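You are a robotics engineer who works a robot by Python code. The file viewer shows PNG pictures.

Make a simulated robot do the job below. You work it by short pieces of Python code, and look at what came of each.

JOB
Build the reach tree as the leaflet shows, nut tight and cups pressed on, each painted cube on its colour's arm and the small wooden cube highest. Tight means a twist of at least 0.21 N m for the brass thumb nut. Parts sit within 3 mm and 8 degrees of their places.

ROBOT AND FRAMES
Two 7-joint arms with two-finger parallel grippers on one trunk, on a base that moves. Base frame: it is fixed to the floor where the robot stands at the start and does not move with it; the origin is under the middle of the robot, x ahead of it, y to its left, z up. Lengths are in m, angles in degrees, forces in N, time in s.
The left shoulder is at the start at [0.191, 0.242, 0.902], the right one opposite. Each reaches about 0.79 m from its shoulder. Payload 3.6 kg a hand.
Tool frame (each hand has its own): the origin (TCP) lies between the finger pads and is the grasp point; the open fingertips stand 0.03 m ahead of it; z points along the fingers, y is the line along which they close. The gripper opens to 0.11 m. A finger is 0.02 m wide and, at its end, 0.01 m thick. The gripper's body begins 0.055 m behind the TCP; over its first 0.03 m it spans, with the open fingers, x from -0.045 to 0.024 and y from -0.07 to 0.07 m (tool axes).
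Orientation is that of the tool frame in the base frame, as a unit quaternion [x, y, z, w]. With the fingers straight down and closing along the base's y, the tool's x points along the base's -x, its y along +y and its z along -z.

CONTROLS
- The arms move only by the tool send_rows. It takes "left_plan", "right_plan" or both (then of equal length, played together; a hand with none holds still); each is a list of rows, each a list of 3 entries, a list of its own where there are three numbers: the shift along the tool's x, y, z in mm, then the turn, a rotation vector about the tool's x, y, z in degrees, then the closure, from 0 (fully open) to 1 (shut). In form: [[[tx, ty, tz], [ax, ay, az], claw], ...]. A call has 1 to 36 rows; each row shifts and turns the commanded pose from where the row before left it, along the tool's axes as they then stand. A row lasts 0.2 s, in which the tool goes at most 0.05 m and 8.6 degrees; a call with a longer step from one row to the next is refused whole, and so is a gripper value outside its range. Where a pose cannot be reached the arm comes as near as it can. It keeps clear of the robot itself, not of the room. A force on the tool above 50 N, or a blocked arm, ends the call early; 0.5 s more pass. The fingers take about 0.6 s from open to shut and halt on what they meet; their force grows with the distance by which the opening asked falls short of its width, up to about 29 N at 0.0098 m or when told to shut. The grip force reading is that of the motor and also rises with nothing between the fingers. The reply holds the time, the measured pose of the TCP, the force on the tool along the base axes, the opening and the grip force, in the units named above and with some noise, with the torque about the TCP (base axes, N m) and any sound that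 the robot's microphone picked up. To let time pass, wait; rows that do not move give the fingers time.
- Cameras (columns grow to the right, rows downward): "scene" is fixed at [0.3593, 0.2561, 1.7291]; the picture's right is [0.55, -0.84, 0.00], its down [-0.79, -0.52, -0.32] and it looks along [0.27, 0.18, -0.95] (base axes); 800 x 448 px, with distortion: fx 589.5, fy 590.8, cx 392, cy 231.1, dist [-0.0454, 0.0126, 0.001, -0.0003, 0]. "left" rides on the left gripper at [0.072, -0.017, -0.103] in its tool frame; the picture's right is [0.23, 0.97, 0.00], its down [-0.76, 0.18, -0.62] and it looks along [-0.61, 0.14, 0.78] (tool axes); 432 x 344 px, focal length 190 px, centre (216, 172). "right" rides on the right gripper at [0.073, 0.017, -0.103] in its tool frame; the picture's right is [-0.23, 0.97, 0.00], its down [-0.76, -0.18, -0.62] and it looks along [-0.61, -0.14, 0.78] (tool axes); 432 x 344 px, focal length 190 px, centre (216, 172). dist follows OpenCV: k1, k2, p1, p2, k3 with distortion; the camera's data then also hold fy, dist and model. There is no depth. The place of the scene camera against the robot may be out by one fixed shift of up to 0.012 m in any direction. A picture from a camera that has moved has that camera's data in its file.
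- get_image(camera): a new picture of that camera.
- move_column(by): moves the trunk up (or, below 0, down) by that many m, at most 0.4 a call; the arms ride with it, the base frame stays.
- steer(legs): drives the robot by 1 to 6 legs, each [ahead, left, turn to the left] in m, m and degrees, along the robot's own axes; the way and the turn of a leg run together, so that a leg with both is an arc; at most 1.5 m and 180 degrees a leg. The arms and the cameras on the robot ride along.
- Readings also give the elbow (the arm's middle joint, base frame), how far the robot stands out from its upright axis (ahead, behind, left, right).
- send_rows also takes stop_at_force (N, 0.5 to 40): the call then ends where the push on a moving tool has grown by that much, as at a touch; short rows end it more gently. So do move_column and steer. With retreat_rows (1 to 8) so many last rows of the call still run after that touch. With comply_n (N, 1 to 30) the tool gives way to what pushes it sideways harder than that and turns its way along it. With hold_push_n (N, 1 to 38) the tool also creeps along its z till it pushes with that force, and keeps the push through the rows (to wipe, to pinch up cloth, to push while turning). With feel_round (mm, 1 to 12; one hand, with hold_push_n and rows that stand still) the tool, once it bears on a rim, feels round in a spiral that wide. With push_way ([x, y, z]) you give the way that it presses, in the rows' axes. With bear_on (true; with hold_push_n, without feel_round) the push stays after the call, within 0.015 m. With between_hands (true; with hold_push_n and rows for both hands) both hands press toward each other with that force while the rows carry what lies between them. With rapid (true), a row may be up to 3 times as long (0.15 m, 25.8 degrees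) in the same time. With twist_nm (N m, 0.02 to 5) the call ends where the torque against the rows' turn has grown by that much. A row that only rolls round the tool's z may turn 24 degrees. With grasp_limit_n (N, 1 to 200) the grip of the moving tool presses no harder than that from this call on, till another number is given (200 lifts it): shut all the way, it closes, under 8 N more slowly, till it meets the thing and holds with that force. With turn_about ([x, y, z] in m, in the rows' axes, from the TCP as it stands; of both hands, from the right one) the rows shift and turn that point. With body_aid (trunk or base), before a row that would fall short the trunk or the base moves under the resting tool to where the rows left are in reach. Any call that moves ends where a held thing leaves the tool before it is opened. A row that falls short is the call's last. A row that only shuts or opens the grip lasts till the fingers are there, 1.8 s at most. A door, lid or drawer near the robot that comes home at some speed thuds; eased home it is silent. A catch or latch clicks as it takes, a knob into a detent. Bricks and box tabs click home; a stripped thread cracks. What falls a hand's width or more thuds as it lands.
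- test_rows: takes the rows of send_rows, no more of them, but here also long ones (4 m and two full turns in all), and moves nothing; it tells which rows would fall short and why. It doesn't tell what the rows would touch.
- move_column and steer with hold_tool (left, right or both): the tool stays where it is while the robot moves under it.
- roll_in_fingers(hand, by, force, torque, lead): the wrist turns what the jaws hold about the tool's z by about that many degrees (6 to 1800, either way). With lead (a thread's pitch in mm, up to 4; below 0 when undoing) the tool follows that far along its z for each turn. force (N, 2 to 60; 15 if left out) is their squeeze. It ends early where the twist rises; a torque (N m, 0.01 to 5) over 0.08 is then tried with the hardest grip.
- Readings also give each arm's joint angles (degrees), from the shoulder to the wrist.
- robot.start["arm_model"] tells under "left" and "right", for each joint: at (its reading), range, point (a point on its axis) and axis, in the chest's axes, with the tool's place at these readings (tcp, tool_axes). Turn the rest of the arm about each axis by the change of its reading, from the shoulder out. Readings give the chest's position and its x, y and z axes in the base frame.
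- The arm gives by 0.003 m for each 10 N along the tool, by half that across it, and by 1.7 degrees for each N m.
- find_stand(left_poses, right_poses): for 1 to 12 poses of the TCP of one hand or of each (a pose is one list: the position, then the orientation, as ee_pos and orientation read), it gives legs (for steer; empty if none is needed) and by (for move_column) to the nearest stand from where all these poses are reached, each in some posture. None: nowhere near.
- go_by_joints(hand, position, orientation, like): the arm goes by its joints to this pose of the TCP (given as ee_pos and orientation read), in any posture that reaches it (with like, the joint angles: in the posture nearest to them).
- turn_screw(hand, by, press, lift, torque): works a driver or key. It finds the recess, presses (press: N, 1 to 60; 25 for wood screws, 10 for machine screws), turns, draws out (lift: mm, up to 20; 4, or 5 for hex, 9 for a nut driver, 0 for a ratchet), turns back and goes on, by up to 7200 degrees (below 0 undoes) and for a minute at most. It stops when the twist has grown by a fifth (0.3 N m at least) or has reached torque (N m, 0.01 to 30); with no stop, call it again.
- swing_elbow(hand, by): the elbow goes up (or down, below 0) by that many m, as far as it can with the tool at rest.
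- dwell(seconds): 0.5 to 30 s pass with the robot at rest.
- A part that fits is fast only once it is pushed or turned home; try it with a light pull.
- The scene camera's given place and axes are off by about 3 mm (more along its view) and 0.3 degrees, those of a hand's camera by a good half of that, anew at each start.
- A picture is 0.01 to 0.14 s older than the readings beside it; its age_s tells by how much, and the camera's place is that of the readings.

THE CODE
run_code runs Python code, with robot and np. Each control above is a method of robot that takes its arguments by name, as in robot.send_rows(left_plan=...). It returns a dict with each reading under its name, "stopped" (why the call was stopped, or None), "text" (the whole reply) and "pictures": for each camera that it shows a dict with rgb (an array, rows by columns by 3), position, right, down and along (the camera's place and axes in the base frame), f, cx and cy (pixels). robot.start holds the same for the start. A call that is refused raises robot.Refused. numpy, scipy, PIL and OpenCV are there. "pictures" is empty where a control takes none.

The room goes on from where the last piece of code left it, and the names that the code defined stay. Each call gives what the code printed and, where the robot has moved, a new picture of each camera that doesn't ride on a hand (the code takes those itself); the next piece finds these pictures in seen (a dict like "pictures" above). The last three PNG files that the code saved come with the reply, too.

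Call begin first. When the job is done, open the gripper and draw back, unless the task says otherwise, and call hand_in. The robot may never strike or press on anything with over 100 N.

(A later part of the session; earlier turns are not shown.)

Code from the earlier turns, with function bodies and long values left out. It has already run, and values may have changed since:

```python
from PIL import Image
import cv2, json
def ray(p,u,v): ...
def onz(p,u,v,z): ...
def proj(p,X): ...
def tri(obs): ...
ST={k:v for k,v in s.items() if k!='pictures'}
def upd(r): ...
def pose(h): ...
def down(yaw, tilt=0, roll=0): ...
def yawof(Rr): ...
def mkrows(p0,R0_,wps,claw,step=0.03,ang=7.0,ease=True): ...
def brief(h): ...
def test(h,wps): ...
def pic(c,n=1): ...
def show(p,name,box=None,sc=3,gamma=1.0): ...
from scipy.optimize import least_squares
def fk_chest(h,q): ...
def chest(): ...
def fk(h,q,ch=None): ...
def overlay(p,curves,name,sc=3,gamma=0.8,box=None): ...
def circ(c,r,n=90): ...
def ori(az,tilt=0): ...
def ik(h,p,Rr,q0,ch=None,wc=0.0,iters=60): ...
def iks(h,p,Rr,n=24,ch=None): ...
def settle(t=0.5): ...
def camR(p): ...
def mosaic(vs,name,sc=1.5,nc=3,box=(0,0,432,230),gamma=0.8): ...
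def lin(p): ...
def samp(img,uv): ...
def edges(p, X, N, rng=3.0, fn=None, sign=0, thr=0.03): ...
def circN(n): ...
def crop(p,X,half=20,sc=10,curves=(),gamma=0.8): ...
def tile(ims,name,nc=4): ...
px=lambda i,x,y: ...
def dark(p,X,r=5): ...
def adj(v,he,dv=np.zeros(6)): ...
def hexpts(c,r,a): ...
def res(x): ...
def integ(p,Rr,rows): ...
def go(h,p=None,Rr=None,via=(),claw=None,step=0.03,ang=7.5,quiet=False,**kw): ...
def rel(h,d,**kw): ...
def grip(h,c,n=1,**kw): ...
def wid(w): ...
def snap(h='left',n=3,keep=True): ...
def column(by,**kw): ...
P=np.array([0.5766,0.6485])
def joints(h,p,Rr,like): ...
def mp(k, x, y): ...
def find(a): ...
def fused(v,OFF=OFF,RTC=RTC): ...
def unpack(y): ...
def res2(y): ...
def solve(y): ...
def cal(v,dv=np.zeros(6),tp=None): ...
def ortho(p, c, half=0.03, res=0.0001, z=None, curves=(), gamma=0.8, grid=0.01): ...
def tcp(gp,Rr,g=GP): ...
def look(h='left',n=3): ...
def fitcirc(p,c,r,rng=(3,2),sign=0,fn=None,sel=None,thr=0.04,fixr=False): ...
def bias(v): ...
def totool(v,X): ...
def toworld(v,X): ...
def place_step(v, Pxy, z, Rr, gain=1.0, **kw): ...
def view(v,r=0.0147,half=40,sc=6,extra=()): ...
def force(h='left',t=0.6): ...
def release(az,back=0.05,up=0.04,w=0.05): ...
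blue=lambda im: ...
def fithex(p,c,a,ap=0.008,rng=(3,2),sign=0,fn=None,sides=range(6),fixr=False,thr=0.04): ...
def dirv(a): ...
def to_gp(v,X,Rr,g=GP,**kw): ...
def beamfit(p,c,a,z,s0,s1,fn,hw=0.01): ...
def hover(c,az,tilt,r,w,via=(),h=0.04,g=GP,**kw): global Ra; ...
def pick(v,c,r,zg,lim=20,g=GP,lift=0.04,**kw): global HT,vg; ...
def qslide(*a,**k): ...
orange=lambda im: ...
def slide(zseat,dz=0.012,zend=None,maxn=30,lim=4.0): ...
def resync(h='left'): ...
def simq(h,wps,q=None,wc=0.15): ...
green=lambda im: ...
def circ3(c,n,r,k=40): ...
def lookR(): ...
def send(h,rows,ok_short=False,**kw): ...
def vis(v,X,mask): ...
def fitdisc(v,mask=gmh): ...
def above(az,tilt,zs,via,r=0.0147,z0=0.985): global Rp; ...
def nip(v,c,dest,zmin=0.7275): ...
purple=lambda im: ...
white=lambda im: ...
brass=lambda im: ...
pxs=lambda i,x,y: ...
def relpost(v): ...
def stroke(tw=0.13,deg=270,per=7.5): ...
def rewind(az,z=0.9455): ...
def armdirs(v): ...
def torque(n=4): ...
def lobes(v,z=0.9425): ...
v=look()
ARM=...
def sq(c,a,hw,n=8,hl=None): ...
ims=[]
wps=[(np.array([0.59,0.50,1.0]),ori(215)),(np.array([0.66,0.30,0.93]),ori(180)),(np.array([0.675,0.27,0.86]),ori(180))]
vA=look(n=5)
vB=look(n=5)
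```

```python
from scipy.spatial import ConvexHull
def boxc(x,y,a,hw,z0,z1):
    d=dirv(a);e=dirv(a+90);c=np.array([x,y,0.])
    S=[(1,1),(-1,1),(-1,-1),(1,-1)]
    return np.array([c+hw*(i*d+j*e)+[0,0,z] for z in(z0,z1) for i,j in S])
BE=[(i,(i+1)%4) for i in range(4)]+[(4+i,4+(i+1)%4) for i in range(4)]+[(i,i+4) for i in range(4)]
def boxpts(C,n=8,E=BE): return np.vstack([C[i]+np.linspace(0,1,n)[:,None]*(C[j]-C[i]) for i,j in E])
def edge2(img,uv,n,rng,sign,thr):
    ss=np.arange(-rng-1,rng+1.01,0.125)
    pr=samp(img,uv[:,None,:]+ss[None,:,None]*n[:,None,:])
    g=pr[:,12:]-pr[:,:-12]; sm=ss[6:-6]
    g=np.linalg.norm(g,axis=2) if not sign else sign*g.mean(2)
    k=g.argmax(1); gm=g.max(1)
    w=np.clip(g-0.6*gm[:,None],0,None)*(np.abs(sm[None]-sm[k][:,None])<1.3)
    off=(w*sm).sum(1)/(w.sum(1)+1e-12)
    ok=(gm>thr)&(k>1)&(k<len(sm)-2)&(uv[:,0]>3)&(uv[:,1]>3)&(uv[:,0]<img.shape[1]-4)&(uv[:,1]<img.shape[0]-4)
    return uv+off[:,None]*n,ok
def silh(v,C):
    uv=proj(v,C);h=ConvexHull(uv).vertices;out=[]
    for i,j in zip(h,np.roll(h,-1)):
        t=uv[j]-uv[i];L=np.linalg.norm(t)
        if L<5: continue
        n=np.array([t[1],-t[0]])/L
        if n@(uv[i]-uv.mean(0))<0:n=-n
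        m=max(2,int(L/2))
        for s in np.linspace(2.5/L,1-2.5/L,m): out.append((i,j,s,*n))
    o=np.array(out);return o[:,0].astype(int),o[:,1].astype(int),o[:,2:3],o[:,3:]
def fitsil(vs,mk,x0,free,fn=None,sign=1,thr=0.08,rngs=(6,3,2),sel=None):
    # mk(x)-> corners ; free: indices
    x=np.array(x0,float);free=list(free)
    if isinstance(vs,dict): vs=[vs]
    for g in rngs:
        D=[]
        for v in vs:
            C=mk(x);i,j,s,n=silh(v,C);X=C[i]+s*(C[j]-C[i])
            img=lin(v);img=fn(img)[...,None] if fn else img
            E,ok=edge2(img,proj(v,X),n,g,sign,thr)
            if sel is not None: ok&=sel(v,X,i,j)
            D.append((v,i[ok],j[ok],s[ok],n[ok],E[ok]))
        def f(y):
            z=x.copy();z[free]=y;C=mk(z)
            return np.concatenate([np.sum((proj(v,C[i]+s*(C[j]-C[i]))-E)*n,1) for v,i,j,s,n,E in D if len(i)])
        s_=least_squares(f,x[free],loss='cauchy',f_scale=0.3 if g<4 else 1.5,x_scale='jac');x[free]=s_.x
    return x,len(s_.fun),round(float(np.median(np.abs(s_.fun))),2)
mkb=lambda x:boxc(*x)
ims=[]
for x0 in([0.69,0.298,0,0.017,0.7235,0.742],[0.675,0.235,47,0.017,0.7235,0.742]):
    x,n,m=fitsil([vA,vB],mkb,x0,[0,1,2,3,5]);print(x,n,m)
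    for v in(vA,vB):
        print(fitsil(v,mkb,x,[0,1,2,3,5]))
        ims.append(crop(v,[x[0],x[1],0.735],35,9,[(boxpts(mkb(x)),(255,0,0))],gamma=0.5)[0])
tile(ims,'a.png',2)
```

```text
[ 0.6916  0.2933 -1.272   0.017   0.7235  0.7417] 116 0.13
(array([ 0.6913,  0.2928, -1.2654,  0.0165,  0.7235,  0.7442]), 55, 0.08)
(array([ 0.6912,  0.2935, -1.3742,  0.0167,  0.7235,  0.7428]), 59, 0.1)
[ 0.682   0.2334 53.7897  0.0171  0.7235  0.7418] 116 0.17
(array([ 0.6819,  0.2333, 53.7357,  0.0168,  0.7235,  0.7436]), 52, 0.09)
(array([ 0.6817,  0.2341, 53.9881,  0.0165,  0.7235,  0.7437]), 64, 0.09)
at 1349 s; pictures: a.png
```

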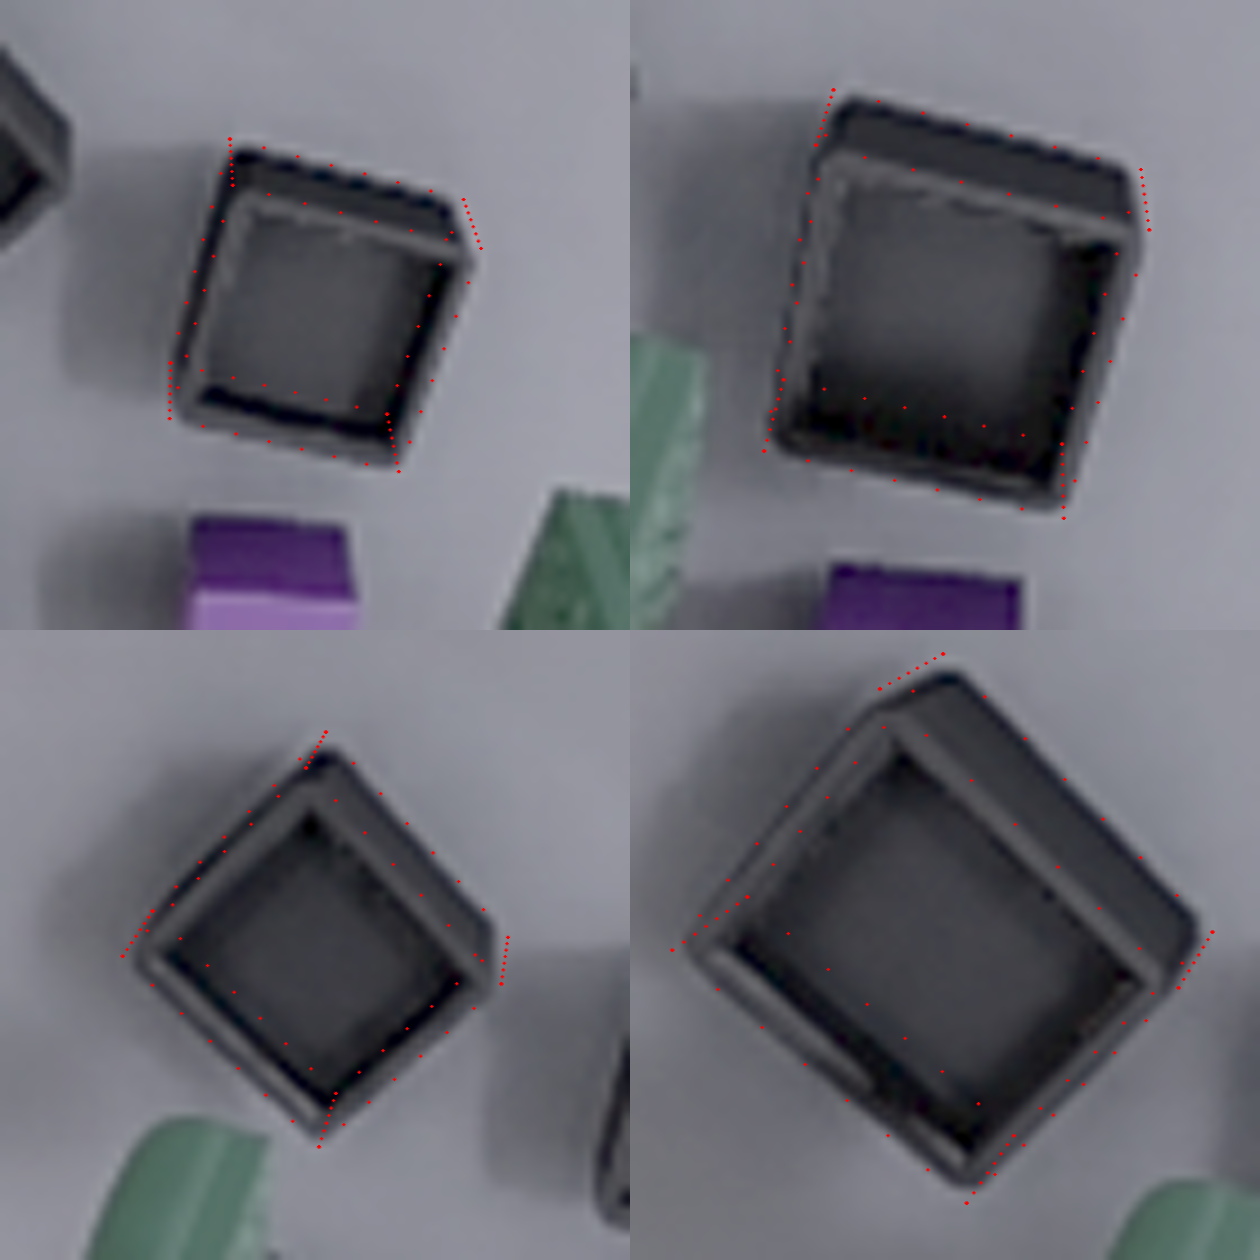

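```python
ZF=0.7235;CHW=0.0168;CH_=0.0187
TIP=np.array([0,0,0.03])
def nearaz(a,az): return a+90*np.round((az-a)/90)
def fingermask(v,X,*a):
    # true where the sight line to X is clear of the fingers
    w=ST['left_gripper_width'];o=totool(v,v['position']);Q=np.array([totool(v,x) for x in X]);ok=np.ones(len(X),bool)
    for t in np.linspace(0.3,1,40):
        q=o+(Q-o)*t
        th=np.where(q[:,2]>0.012,0.013,0.024)
        ok&=~((q[:,2]<0.0315)&(abs(q[:,0])<0.0125)&(abs(q[:,1])>w/2-0.0015)&(abs(q[:,1])<w/2+th))
    return ok
def fitcup(v,x,y,a,z0=ZF,free=(0,1,2),rngs=(6,3,2),**kw):
    return fitsil(v,mkb,[x,y,a,CHW,z0,z0+CH_],free,sel=lambda v,X,i,j:fingermask(v,X)&(abs(i-j)!=4),rngs=rngs,**kw)
def descend(c,Rr,ztip,pre=0.012):
    v=look()
    to_gp(v,[c[0],c[1],ztip+pre],Rr,TIP,step=0.005,stop_at_force=3)
    v=look();print('pre',toworld(v,TIP))
    d=np.r_[(np.array(c[:2])-toworld(v,TIP)[:2])*0.7,ztip-toworld(v,TIP)[2]]
    r_=rel('left',d,quiet=True,step=0.002,stop_at_force=2.5)
    if r_['stopped']: rel('left',[0,0,0.0015],quiet=True)
    v=look(n=4);print('at',toworld(v,TIP),force())
    if toworld(v,TIP)[2]>ztip+0.004: raise Exception('high')
    return v
Ra=ori(180-1.3)
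v=look()
to_gp(v,[0.6913,0.2932,0.752],Ra,TIP,claw=wid(0.044))
v=look(n=4);x,n,m=fitcup(v,0.6913,0.2932,-1.3);print(x,n,m,toworld(v,TIP),yawof(v['R']),ST['left_gripper_width'])
Image.fromarray(crop(v,[x[0],x[1],0.735],60,8,[(boxpts(mkb(x)),(255,0,0))],gamma=0.5)[0]).save('a.png')
```

```text
[ 0.6905  0.2934 -1.4309  0.0168  0.7235  0.7422] 57 0.09 [0.6903 0.2924 0.7517] -1.4053495733171115 0.0445
at 1350 s; pictures: scene, a.png
```

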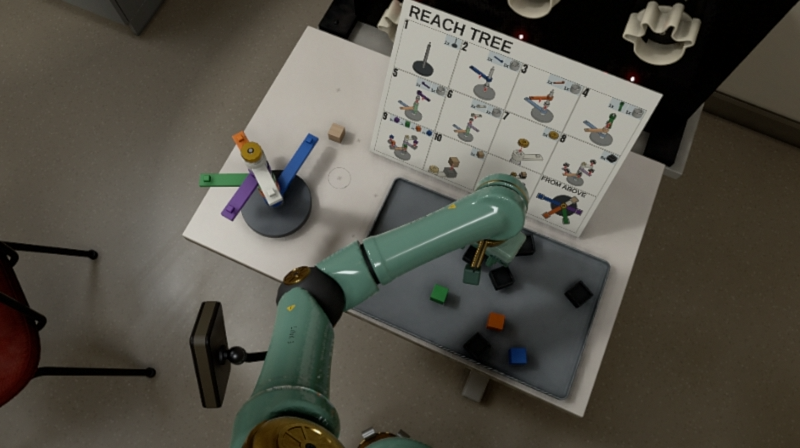

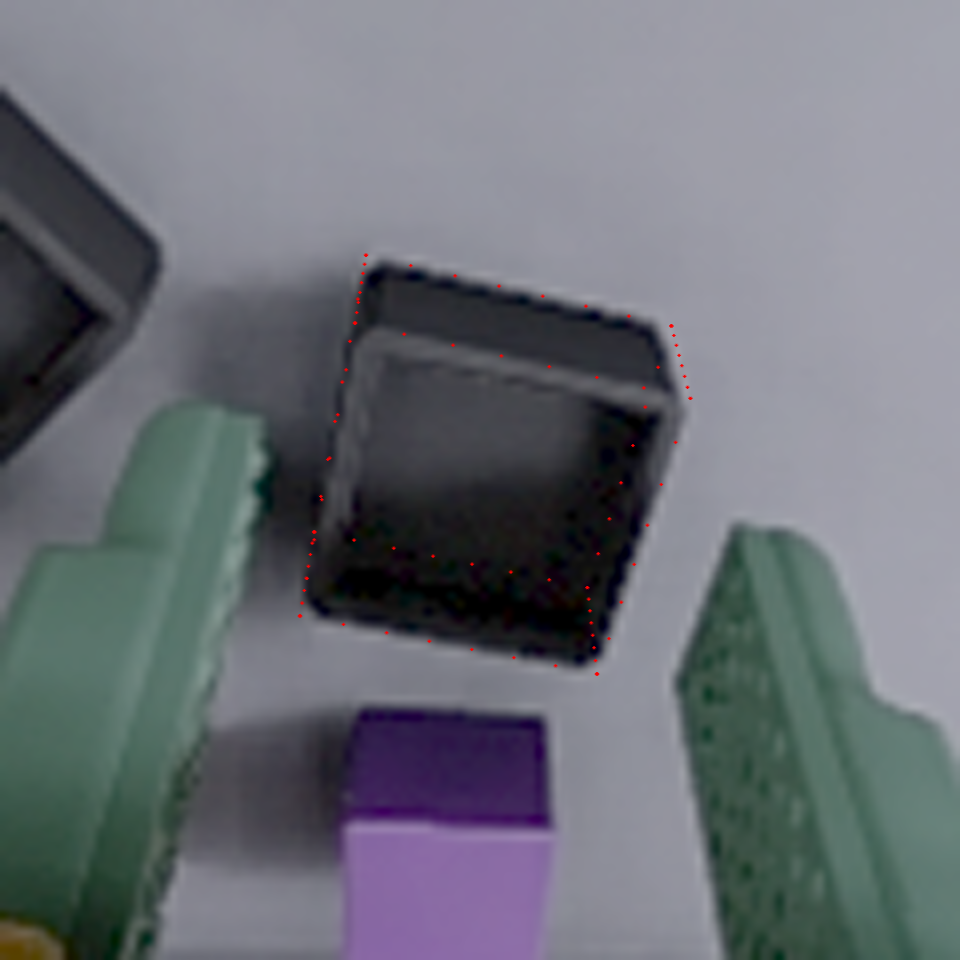

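```python
v=descend(x,Ra,0.7265)
x1,n,m=fitcup(v,*x[:3],rngs=(3,2));print(x1,n,m)
grip('left',1,grasp_limit_n=22)
vg=look(n=5);x2,n,m=fitcup(vg,*x1[:3],rngs=(3,2));print(x2,n,m)
HB=totool(vg,[x2[0],x2[1],ZF]);print('HB',HB,x2[2]-yawof(vg['R']))
a=crop(vg,[x2[0],x2[1],0.735],45,8,[(boxpts(mkb(x2)),(255,0,0))],gamma=0.5)[0]
rel('left',[0,0,0.05],step=0.012)
vh=look(n=5)
Cc=totool(vg,mkb(x2))
b=crop(vh,toworld(vh,totool(vg,[x2[0],x2[1],0.735])),45,8,[(boxpts(toworld(vh,Cc)),(255,0,0))],gamma=0.5)[0]
tile([a,b],'a.png',2)
```

```text
pre [0.6915 0.2927 0.7385]
at [0.6915 0.2918 0.7267] [ 0.9 -0.2 -0.9]
[ 0.6924  0.293  -1.1239  0.0168  0.7235  0.7422] 54 0.13
grip 0.0334 20.1 [0.1, 0.4, 0.8]
[ 0.6922  0.2918 -1.5015  0.0168  0.7235  0.7422] 44 0.16
HB [-0.0014  0.0004  0.0328] -0.10156900336572905
left p=[0.6917 0.2913 0.8061] yaw=-1.5 z=[ 0.002 -0.002 -1.   ] F=[0.2, 0.1, -0.6] T=[0.0, -0.01, -0.01] w=0.0334 g=20.7 t=1358.4 err [ 0.7 -0.5 -1.3] [-0.1 -0.1 -0.2] el [0.45 0.44 0.96]
at 1359 s; pictures: scene, a.png
```

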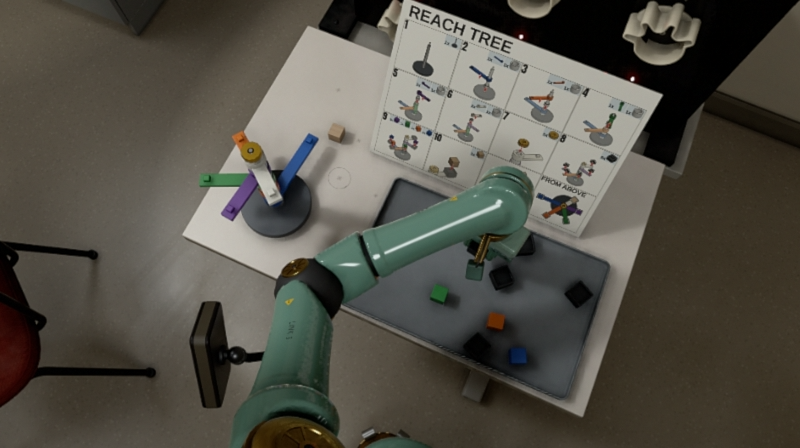

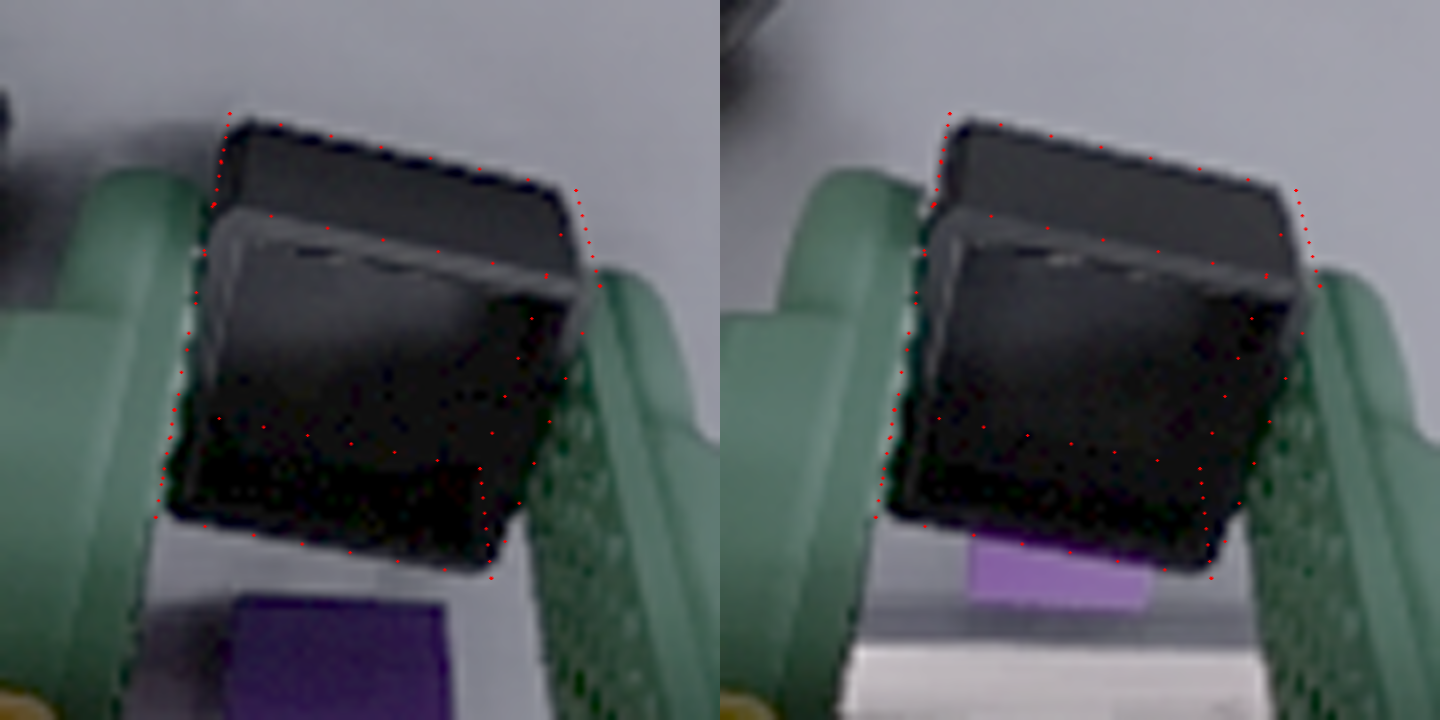

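```python
P3=np.r_[P,0.]
def pegxy(n,A=None):
    A=A or ARM[n];return P3+A['r']*dirv(A['a'])+[0,0,A['hub']-0.014]
nm='white';A=ARM[nm];Rw=ori(A['a'])
tg=tcp(pegxy(nm)+[0,0,0.06],Rw,HB)
wps=[(np.array([0.66,0.32,0.95]),ori(185)),(np.array([0.58,0.48,tg[2]]),ori(220)),(tg,Rw)]
print(test('left',wps));simq('left',wps)
go('left',*wps[-1],via=wps[:-1],step=0.018,ang=4)
v=look(n=5);print(toworld(v,HB),fitdisc(v));v60=v
c=pegxy(nm)
a=crop(v,toworld(v,HB),70,6,[(boxpts(toworld(v,Cc)),(255,0,0))],gamma=0.7)[0]
Image.fromarray(a).save('a.png')
Image.fromarray(ortho(v,c,0.025,0.0000625,curves=[(sq(c,A['a'],0.0045),(255,0,0)),(sq(c+[0,0,0.005],A['a'],0.0045),(0,0,255)),(sq(c,A['a'],0.011),(255,0,0))],gamma=1.5)).save('b.png')
```

```text
every row is in reach
[  70.   50.  -59.  109.  122. -130.  104.] 0.0 el [0.46 0.53 1.08] wr [0.66 0.32 1.14]
[  75.   84.  -61.  117.  131. -119.  113.] 0.0 el [0.32 0.61 1.16] wr [0.58 0.48 1.2 ]
[  72.   98.  -62.  108.  129. -110.  108.] 0.0 el [0.26 0.61 1.19] wr [0.55 0.59 1.2 ]
left p=[0.5471 0.5898 1.0045] yaw=61.7 z=[ 0.001  0.003 -1.   ] F=[-0.9, 0.6, 0.2] T=[0.02, -0.02, 0.0] w=0.0334 g=20.8 t=1365.4 err [ 1.3  0.1 -2.8] [ 0.2 -0.  -0.3] el [0.26 0.62 1.21]
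[0.5478 0.5904 0.9725] (array([0.5767, 0.6462, 0.736 ]), np.float64(0.06499997412103914), 74, 0.2)
at 1366 s; pictures: scene, a.png, b.png
```

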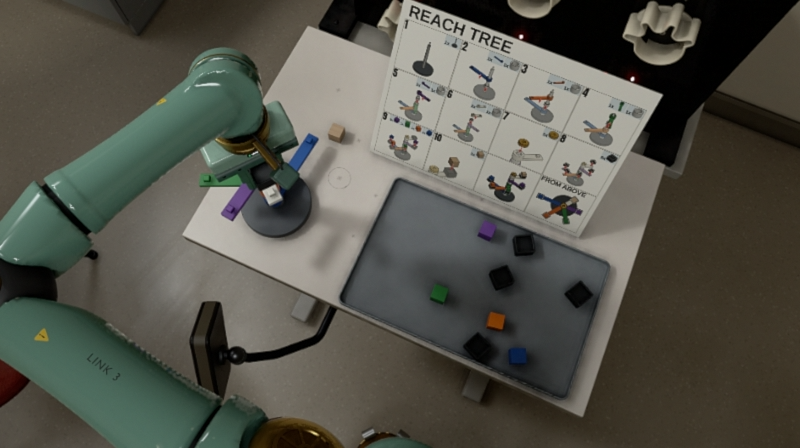

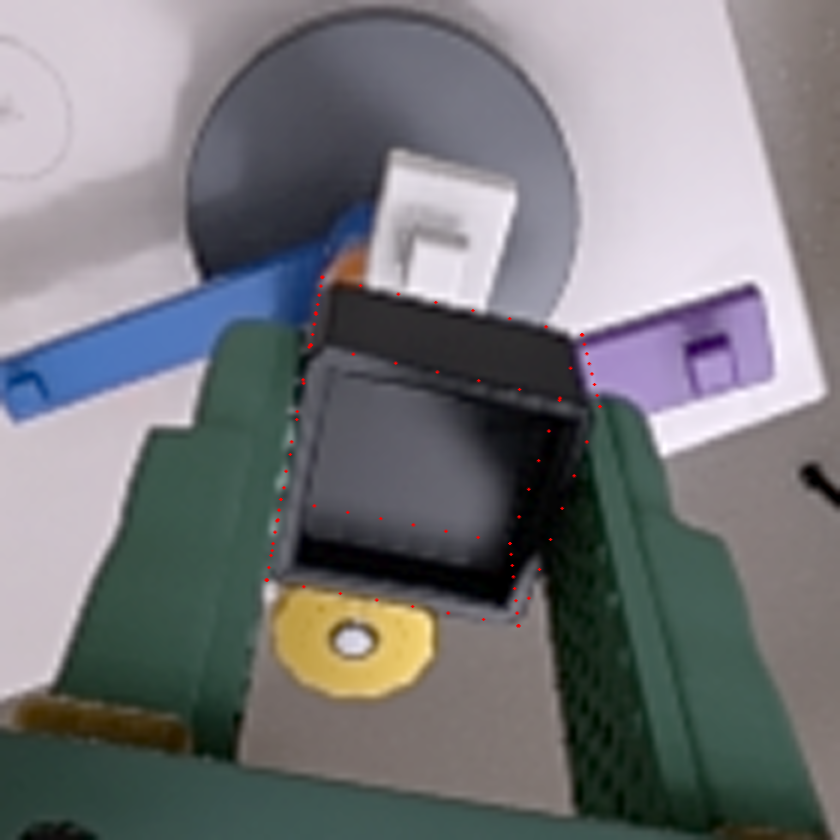

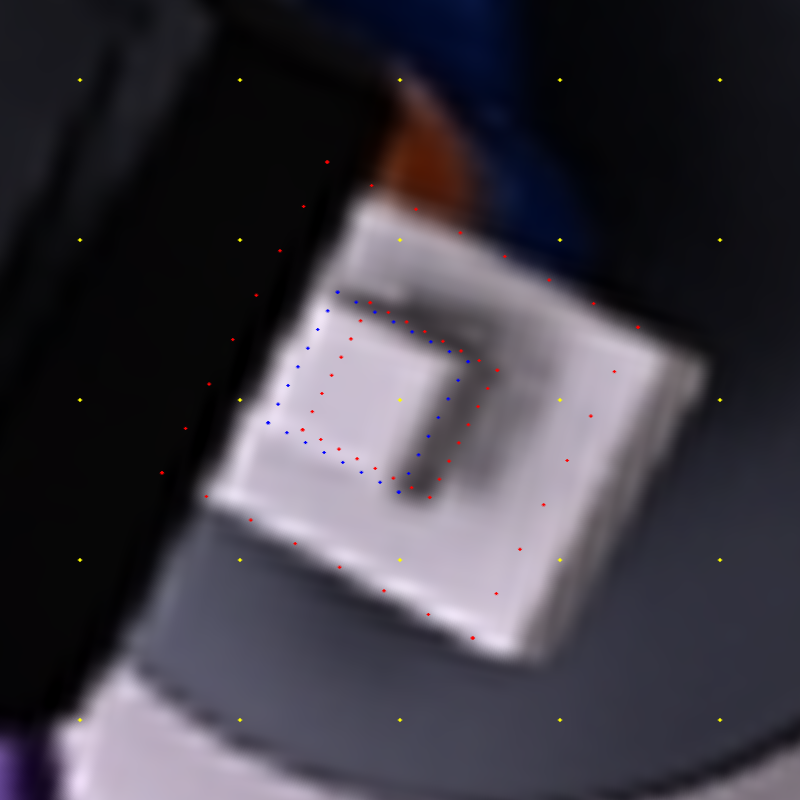

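```python
def mkbeam(x):
    # x: peg x,y, dir, ztop, hw, end, thick
    d=dirv(x[2]);e=dirv(x[2]+90);c=np.array([x[0],x[1],0.])
    return np.array([c+l*d+j*x[4]*e+[0,0,z] for z in(x[3]-x[6],x[3]) for l,j in[(x[5],1),(-0.04,1),(-0.04,-1),(x[5],-1)]])
def heldmask(v,X,Cc_=None,m=2.5):
    uv=proj(v,toworld(v,Cc if Cc_ is None else Cc_)).astype(np.float32);h=cv2.convexHull(uv)
    return np.array([cv2.pointPolygonTest(h,(float(a),float(b)),True)<-m for a,b in proj(v,X)])
BM=[0.0108,0.014,0.007]
def fitbeam(v,nm,free=(0,1),c=None,rngs=(4,2.5),held=True):
    A=ARM[nm];c=pegxy(nm) if c is None else c
    fn=(lambda im:im.mean(2)) if nm=='white' else A['fn']
    return fitsil(v,mkbeam,[c[0],c[1],A['a'],A['hub']-0.014,*BM],free,fn=fn,sign=-1,thr=0.03,rngs=rngs,sel=lambda v,X,i,j:fingermask(v,X)&(heldmask(v,X) if held else True)&~(np.isin(i,[1,2,5,6])&np.isin(j,[1,2,5,6])))
def pegview(v,x,gamma=1.0,half=0.022,res=0.0000625):
    c=np.array([x[0],x[1],x[3]])
    return ortho(v,c,half,res,curves=[(sq(c,x[2],0.0045),(255,0,0)),(sq(c+[0,0,0.006],x[2],0.0045),(0,0,255)),(boxpts(mkbeam(x),14),(255,0,0))],gamma=gamma,grid=0)
xb,n,m=fitbeam(v60,'white');print(xb,n,m,(xb[:2]-pegxy('white')[:2])*1000)
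print(fitbeam(v60,'white',(0,1,2,4)))
a=pegview(v60,xb,1.5)
to_gp(v60,[xb[0],xb[1],xb[3]+0.020],Rw,HB,step=0.008,stop_at_force=3)
v=look(n=4);xb2,n,m=fitbeam(v,'white');print(xb2,n,m,toworld(v,HB),(toworld(v,HB)[:2]-xb2[:2])*1000)
tile([a,pegview(v,xb2,1.5)],'a.png',2)
```

```text
[  0.547    0.5935 242.       0.9145   0.0108   0.014    0.007 ] 25 0.1 [0.9026 2.3613]
(array([  0.547 ,   0.5934, 241.5572,   0.9145,   0.0109,   0.014 ,   0.007 ]), 25, 0.11)
[  0.5454   0.592  242.       0.9145   0.0108   0.014    0.007 ] 18 0.12 [0.5453 0.5953 0.9336] [-0.0463  3.3015]
at 1368 s; pictures: scene, a.png
```

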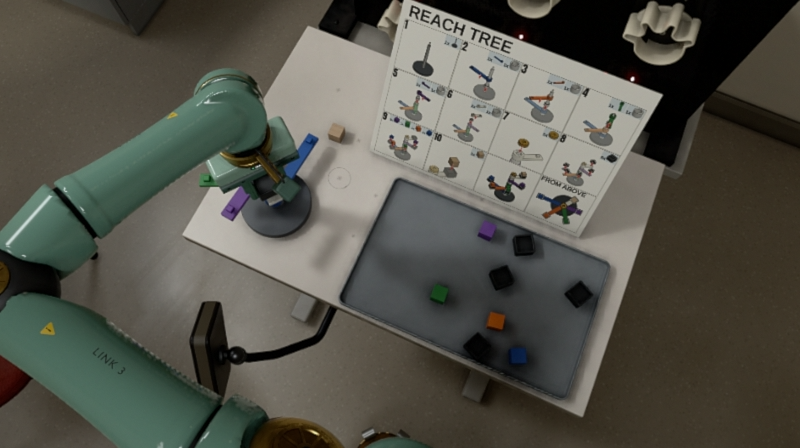

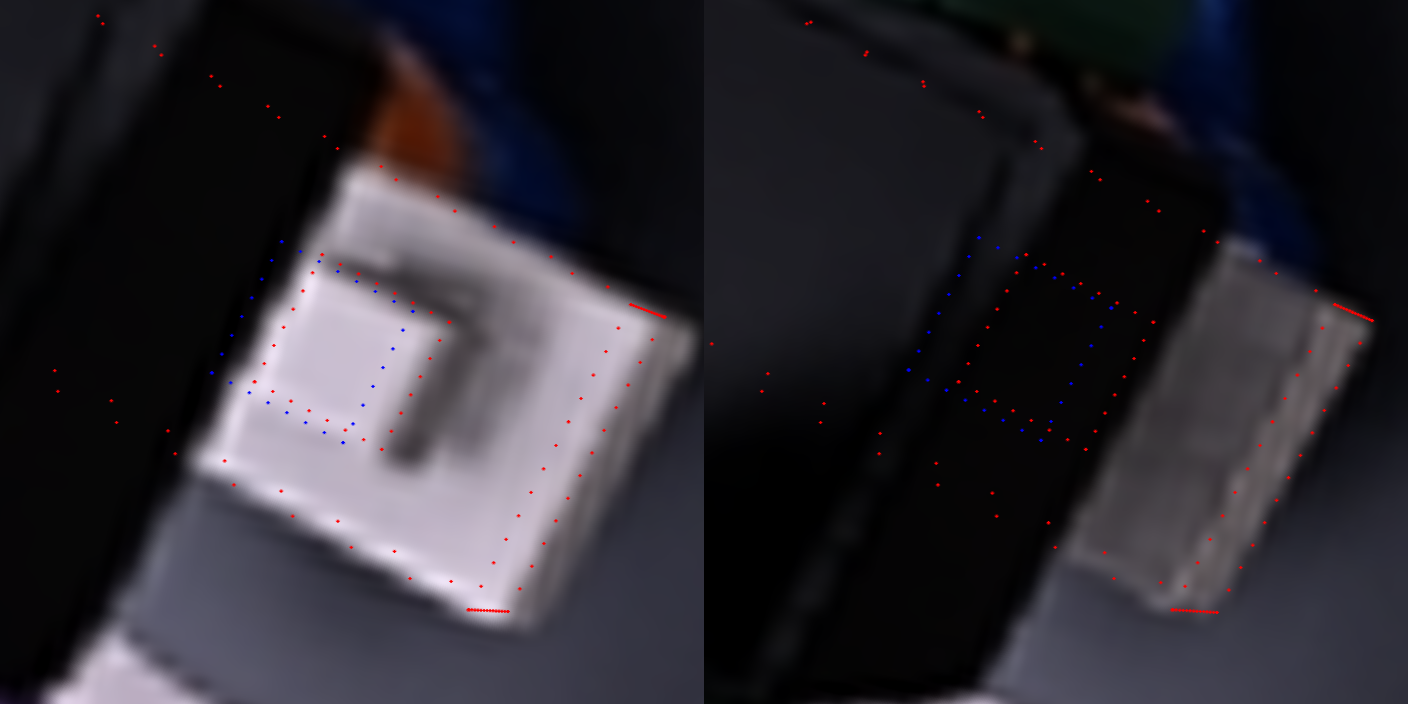

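```python
BM=[0.0108,0.014,0.008]
def wfn(im): # beam (warm grey) against the blue-grey disc
    return np.clip(im[...,0]*2.2-im[...,2]*1.5,0,0.25)*2
ARM['white']['fn']=wfn
def fitbeam(v,nm,free=(0,1),c=None,rngs=(4,2.5),held=True):
    A=ARM[nm];c=pegxy(nm) if c is None else c
    return fitsil(v,mkbeam,[c[0],c[1],A['a'],A['hub']-0.014,*BM],free,fn=A['fn'],sign=-1,thr=0.03,rngs=rngs,sel=lambda v,X,i,j:fingermask(v,X)&(heldmask(v,X) if held else True)&~(np.isin(i,[1,2,5,6])&np.isin(j,[1,2,5,6])))
xb,n,m=fitbeam(v60,'white');print(xb,n,m,(xb[:2]-pegxy('white')[:2])*1000)
xb2,n,m=fitbeam(v,'white');print(xb2,n,m,(xb2[:2]-pegxy('white')[:2])*1000)
a=pegview(v60,xb,1.3)
to_gp(v,[xb2[0],xb2[1],xb[3]+0.017],Rw,HB,step=0.004,stop_at_force=3)
v=look(n=4);xb3,n,m=fitbeam(v,'white');print(xb3,n,m,toworld(v,HB),(toworld(v,HB)[:2]-xb3[:2])*1000,totool(v,np.r_[xb3[:2],xb3[3]])-HB)
tile([a,pegview(v,xb3,1.0)],'a.png',2)
```

```text
[  0.5451   0.5915 242.       0.9145   0.0108   0.014    0.008 ] 25 0.17 [-0.9825  0.3718]
[  0.5453   0.5921 242.       0.9145   0.0108   0.014    0.008 ] 18 0.15 [-0.8176  1.0364]
[  0.5457   0.5915 242.       0.9145   0.0108   0.014    0.008 ] 15 0.14 [0.5457 0.5912 0.933 ] [ 0.0191 -0.2532] [-0.0002  0.0001  0.0185]
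at 1370 s; pictures: scene, a.png
```

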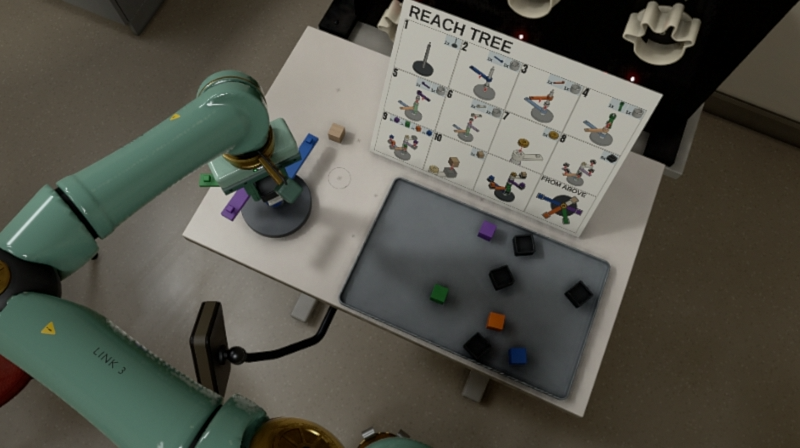

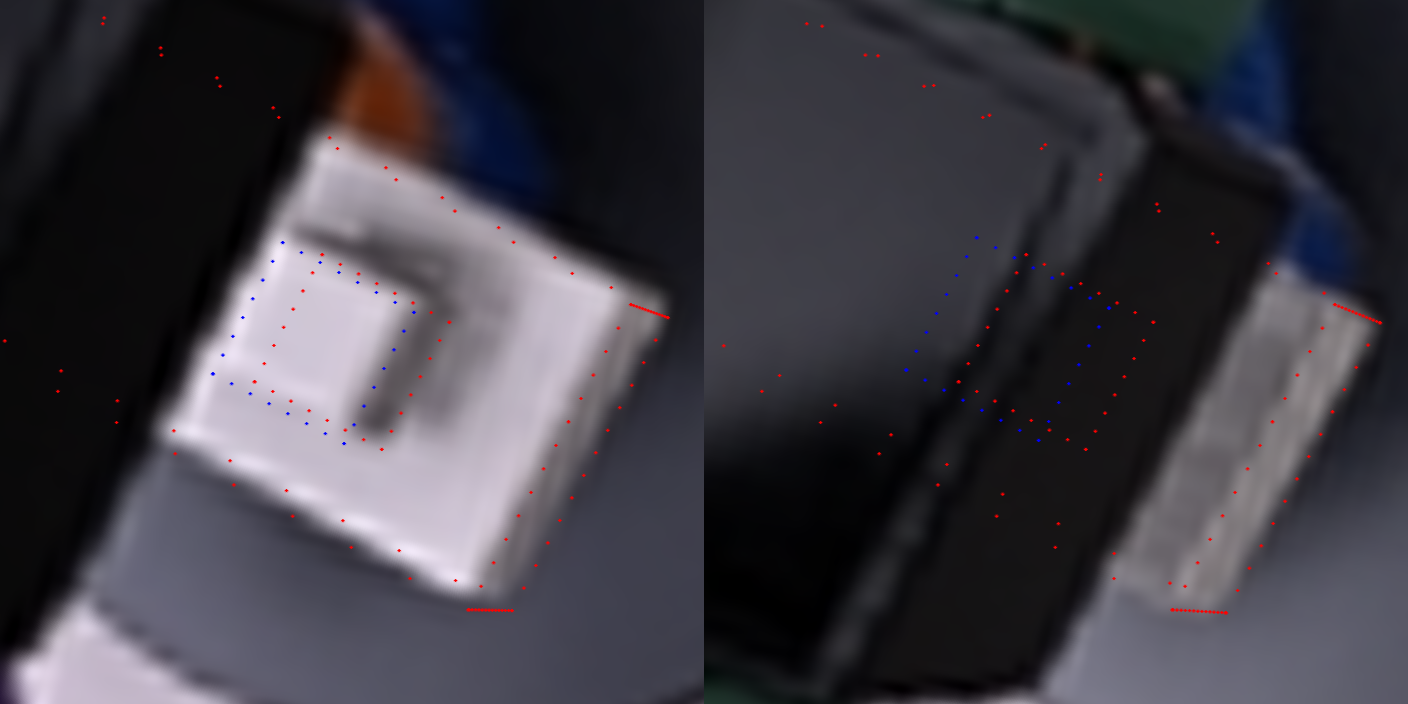

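```python
def state(nm,n=3):
    v=look(n=n);c=toworld(v,HB);F=force(t=0.5);A=ARM[nm];d=c-pegxy(nm)
    print('gap %.1f rad %.1f tan %.1f'%(d[2]*1000,d@dirv(A['a'])*1000,d@dirv(A['a']+90)*1000),'F',F,'T',ST['left_ft_torque'],'w',ST['left_gripper_width'],'yaw %.1f'%yawof(v['R']))
    return v
rel('left',[0,0,-0.008],quiet=True,step=0.003,stop_at_force=3);state(nm)
r=rel('left',[0,0,-0.011],quiet=True,step=0.001,stop_at_force=3);v=state(nm)
Image.fromarray(crop(v,toworld(v,HB),50,8,[(boxpts(toworld(v,Cc)),(255,0,0))],gamma=0.7)[0]).save('a.png')
```

```text
gap 10.9 rad -0.2 tan -0.4 F [0.  0.3 0.6] T [0.05, 0.01, -0.02] w 0.0334 yaw 61.7
gap -0.4 rad -0.7 tan -1.7 F [-0.5 -1.5 -0.1] T [-0.02, 0.01, 0.01] w 0.0334 yaw 61.7
at 1376 s; pictures: scene, a.png
```

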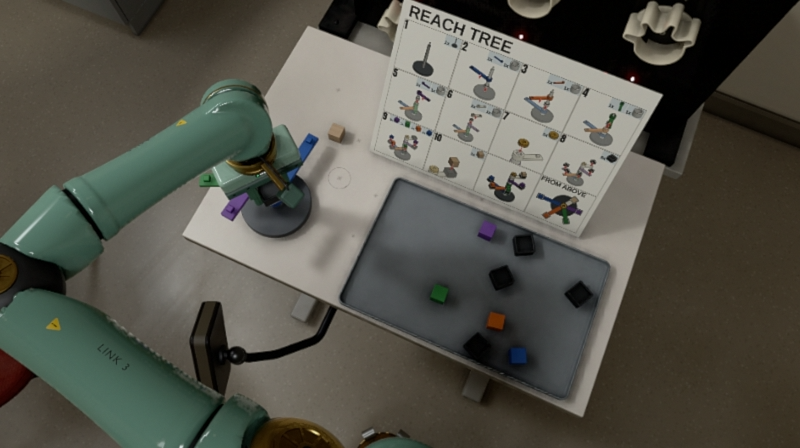

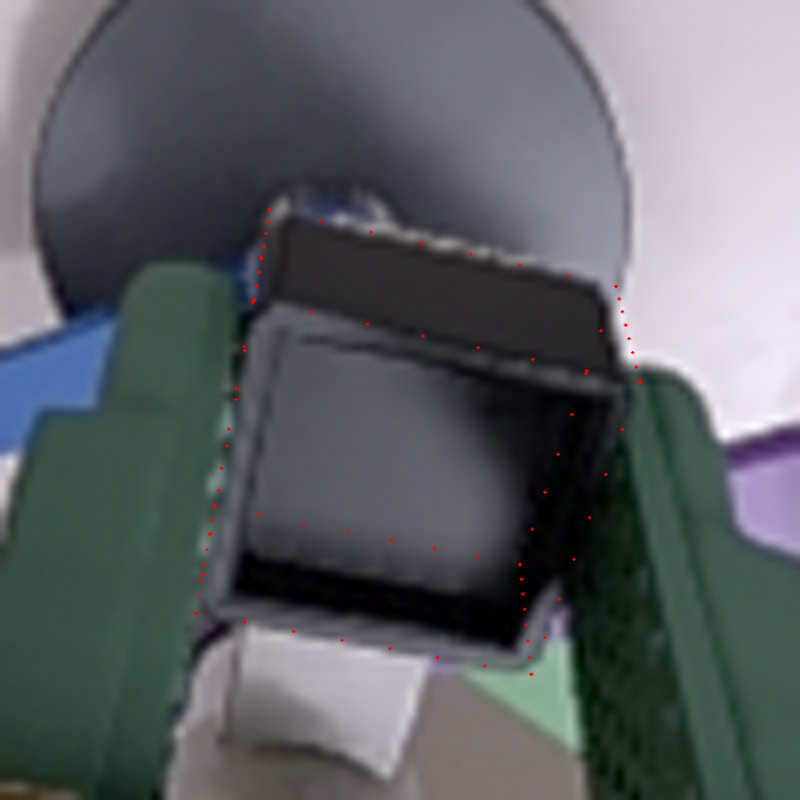

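```python
for f_ in (3,4):
    r=rel('left',[0,0,-0.004],quiet=True,step=0.0005,stop_at_force=f_);print(ST['left_wrist_force']);v=state(nm)
    if not r['stopped']: break
```

```text
>> stopped in row 5 (left hand): the force on the tool changed by as much as was asked;  ['heard: snap']
[-0.9, -0.6, 1.3]
gap -0.4 rad -0.5 tan -1.2 F [-1.6 -1.1  0.8] T [-0.06, -0.03, 0.06] w 0.0334 yaw 61.8
  >> stopped in row 7 (left hand): the force on the tool changed by as much as was asked;  []
[-0.5, -1.9, 1.9]
gap -0.2 rad -0.5 tan -1.3 F [-0.1 -1.9  1.5] T [-0.09, -0.02, -0.03] w 0.0334 yaw 61.6
at 1381 s; pictures: scene
```

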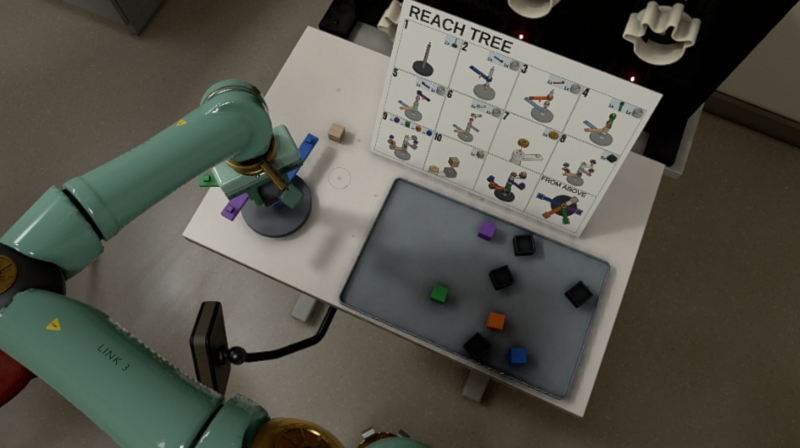

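```python
r=rel('left',[0,0,-0.002],quiet=True,step=0.0005,stop_at_force=9);print(ST['left_wrist_force']);v=state(nm)
r=rel('left',[0,0,0.002],quiet=True,step=0.0005);print(ST['left_wrist_force']);v=state(nm)
for i in range(4):
    r=rel('left',[0,0,0.0004],quiet=True);v=state(nm)
    if ST['left_wrist_force'][2]<-1.8: break
Image.fromarray(crop(v,toworld(v,HB),50,8,[(boxpts(toworld(v,Cc)),(255,0,0))],gamma=0.7)[0]).save('a.png')
```

```text
[-2.0, -2.9, 8.6]
gap -0.5 rad -0.6 tan -1.5 F [-2.7 -3.   7.9] T [-0.02, 0.02, 0.07] w 0.0334 yaw 61.8
[-1.7, -1.1, 1.8]
gap -0.2 rad -0.6 tan -1.5 F [-0.6 -0.8  1.5] T [-0.01, -0.04, 0.05] w 0.0334 yaw 61.7
gap -0.2 rad -0.6 tan -1.6 F [2.  2.8 2.3] T [0.02, -0.03, -0.02] w 0.0334 yaw 61.7
gap -0.5 rad -0.8 tan -1.3 F [ 1.2  2.6 -0.5] T [-0.01, -0.02, 0.01] w 0.0334 yaw 61.6
gap -0.5 rad -0.8 tan -1.3 F [ 1.9  1.1 -1.2] T [-0.01, -0.03, 0.0] w 0.0334 yaw 61.6
gap -0.5 rad -0.8 tan -1.4 F [ 1.7  2.9 -0.2] T [0.01, -0.07, 0.0] w 0.0334 yaw 61.6
at 1391 s; pictures: scene, a.png
```

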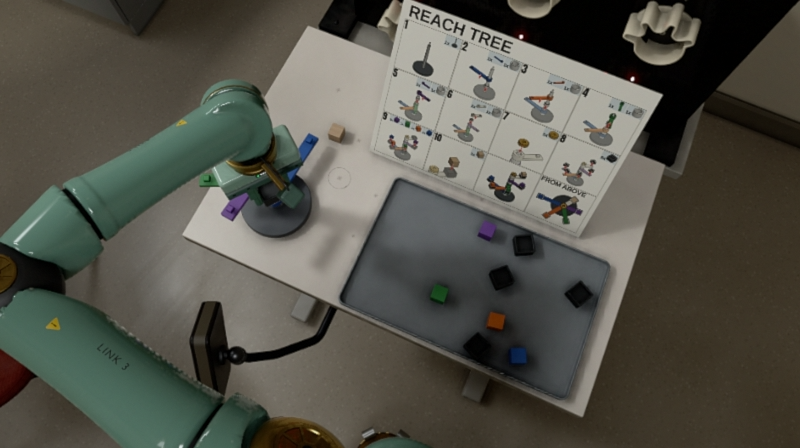

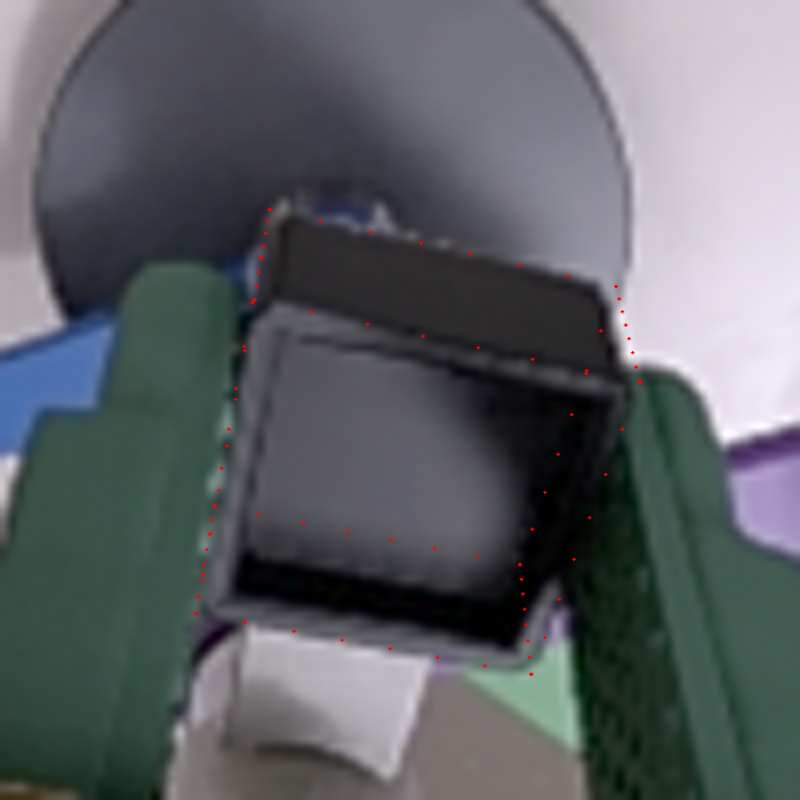

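```python
r=rel('left',[0,0,0.003],quiet=True,step=0.0005,stop_at_force=3);print(ST['left_wrist_force']);v=state(nm)
```

```text
>> stopped in row 4 (left hand): the force on the tool changed by as much as was asked;  []
[1.5, 1.6, -1.5]
gap -0.1 rad -0.4 tan -1.6 F [ 3.3  0.8 -1.6] T [0.01, -0.06, -0.12] w 0.0334 yaw 61.5
at 1393 s; pictures: scene
```

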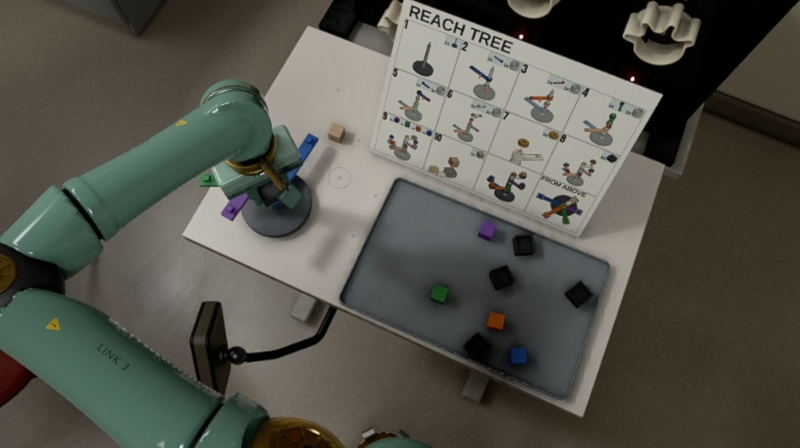

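```python
grip('left',wid(0.05))
resync();rel('left',[0,0,0.05],quiet=True,step=0.015)
v=look(n=4);c=pegxy(nm)
x,n,m=fitcup(v,c[0],c[1],A['a'],z0=c[2],rngs=(3,2));print(x,n,m,(x[:2]-c[:2])*1000,armdirs(v))
Image.fromarray(crop(v,c,70,6,[(boxpts(mkb(x)),(255,0,0))],gamma=0.7)[0]).save('a.png')
def cup_take(c,a,az,w=0.046,via=(),z0=ZF):
    global Ra,HB,Cc,vg
    az=nearaz(a,az);Ra=ori(az)
    wps=list(via)+[(tcp([c[0],c[1],z0+0.036],Ra,TIP),Ra)]
    t=test('left',wps+[(tcp([c[0],c[1],z0+0.002],Ra,TIP),Ra)])
    if 'every' not in t: print(t);raise Exception('reach')
    go('left',*wps[-1],via=wps[:-1],claw=wid(w),step=0.025,ang=6.5)
    v=look(n=4);x,n,m=fitcup(v,c[0],c[1],a,rngs=(8,4,2));print(x,n,m,v['q'])
    Image.fromarray(crop(v,[x[0],x[1],0.735],70,6,[(boxpts(mkb(x)),(255,0,0))],gamma=0.5)[0]).save('b.png')
    Ra=ori(nearaz(x[2],az))
    return x
x=cup_take([0.682,0.2337],53.8,150,via=[(np.array([0.59,0.48,1.0]),ori(215)),(np.array([0.67,0.27,0.90]),ori(160))])
```

```text
grip 0.0505 0.0 [-0.2, 0.5, 0.3]
[  0.5438   0.5929 241.472    0.0168   0.9145   0.9332] 52 0.18 [-2.2416  1.7443] {}
left p=[0.683  0.2337 0.79  ] yaw=-36.4 z=[-0.001 -0.002 -1.   ] F=[0.1, -0.5, -0.1] T=[-0.02, 0.0, -0.02] w=0.0464 g=0.1 t=1401.1 err [1.  0.  0.5] [-0.1  0.  -0.2] el [0.45 0.4  0.94]
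[ 0.6827  0.2329 53.3133  0.0168  0.7235  0.7422] 47 0.1 [42.9, 22.4, -42.3, 90.3, 83.9, -127.3, 48.8]
at 1402 s; pictures: scene, a.png, b.png
```

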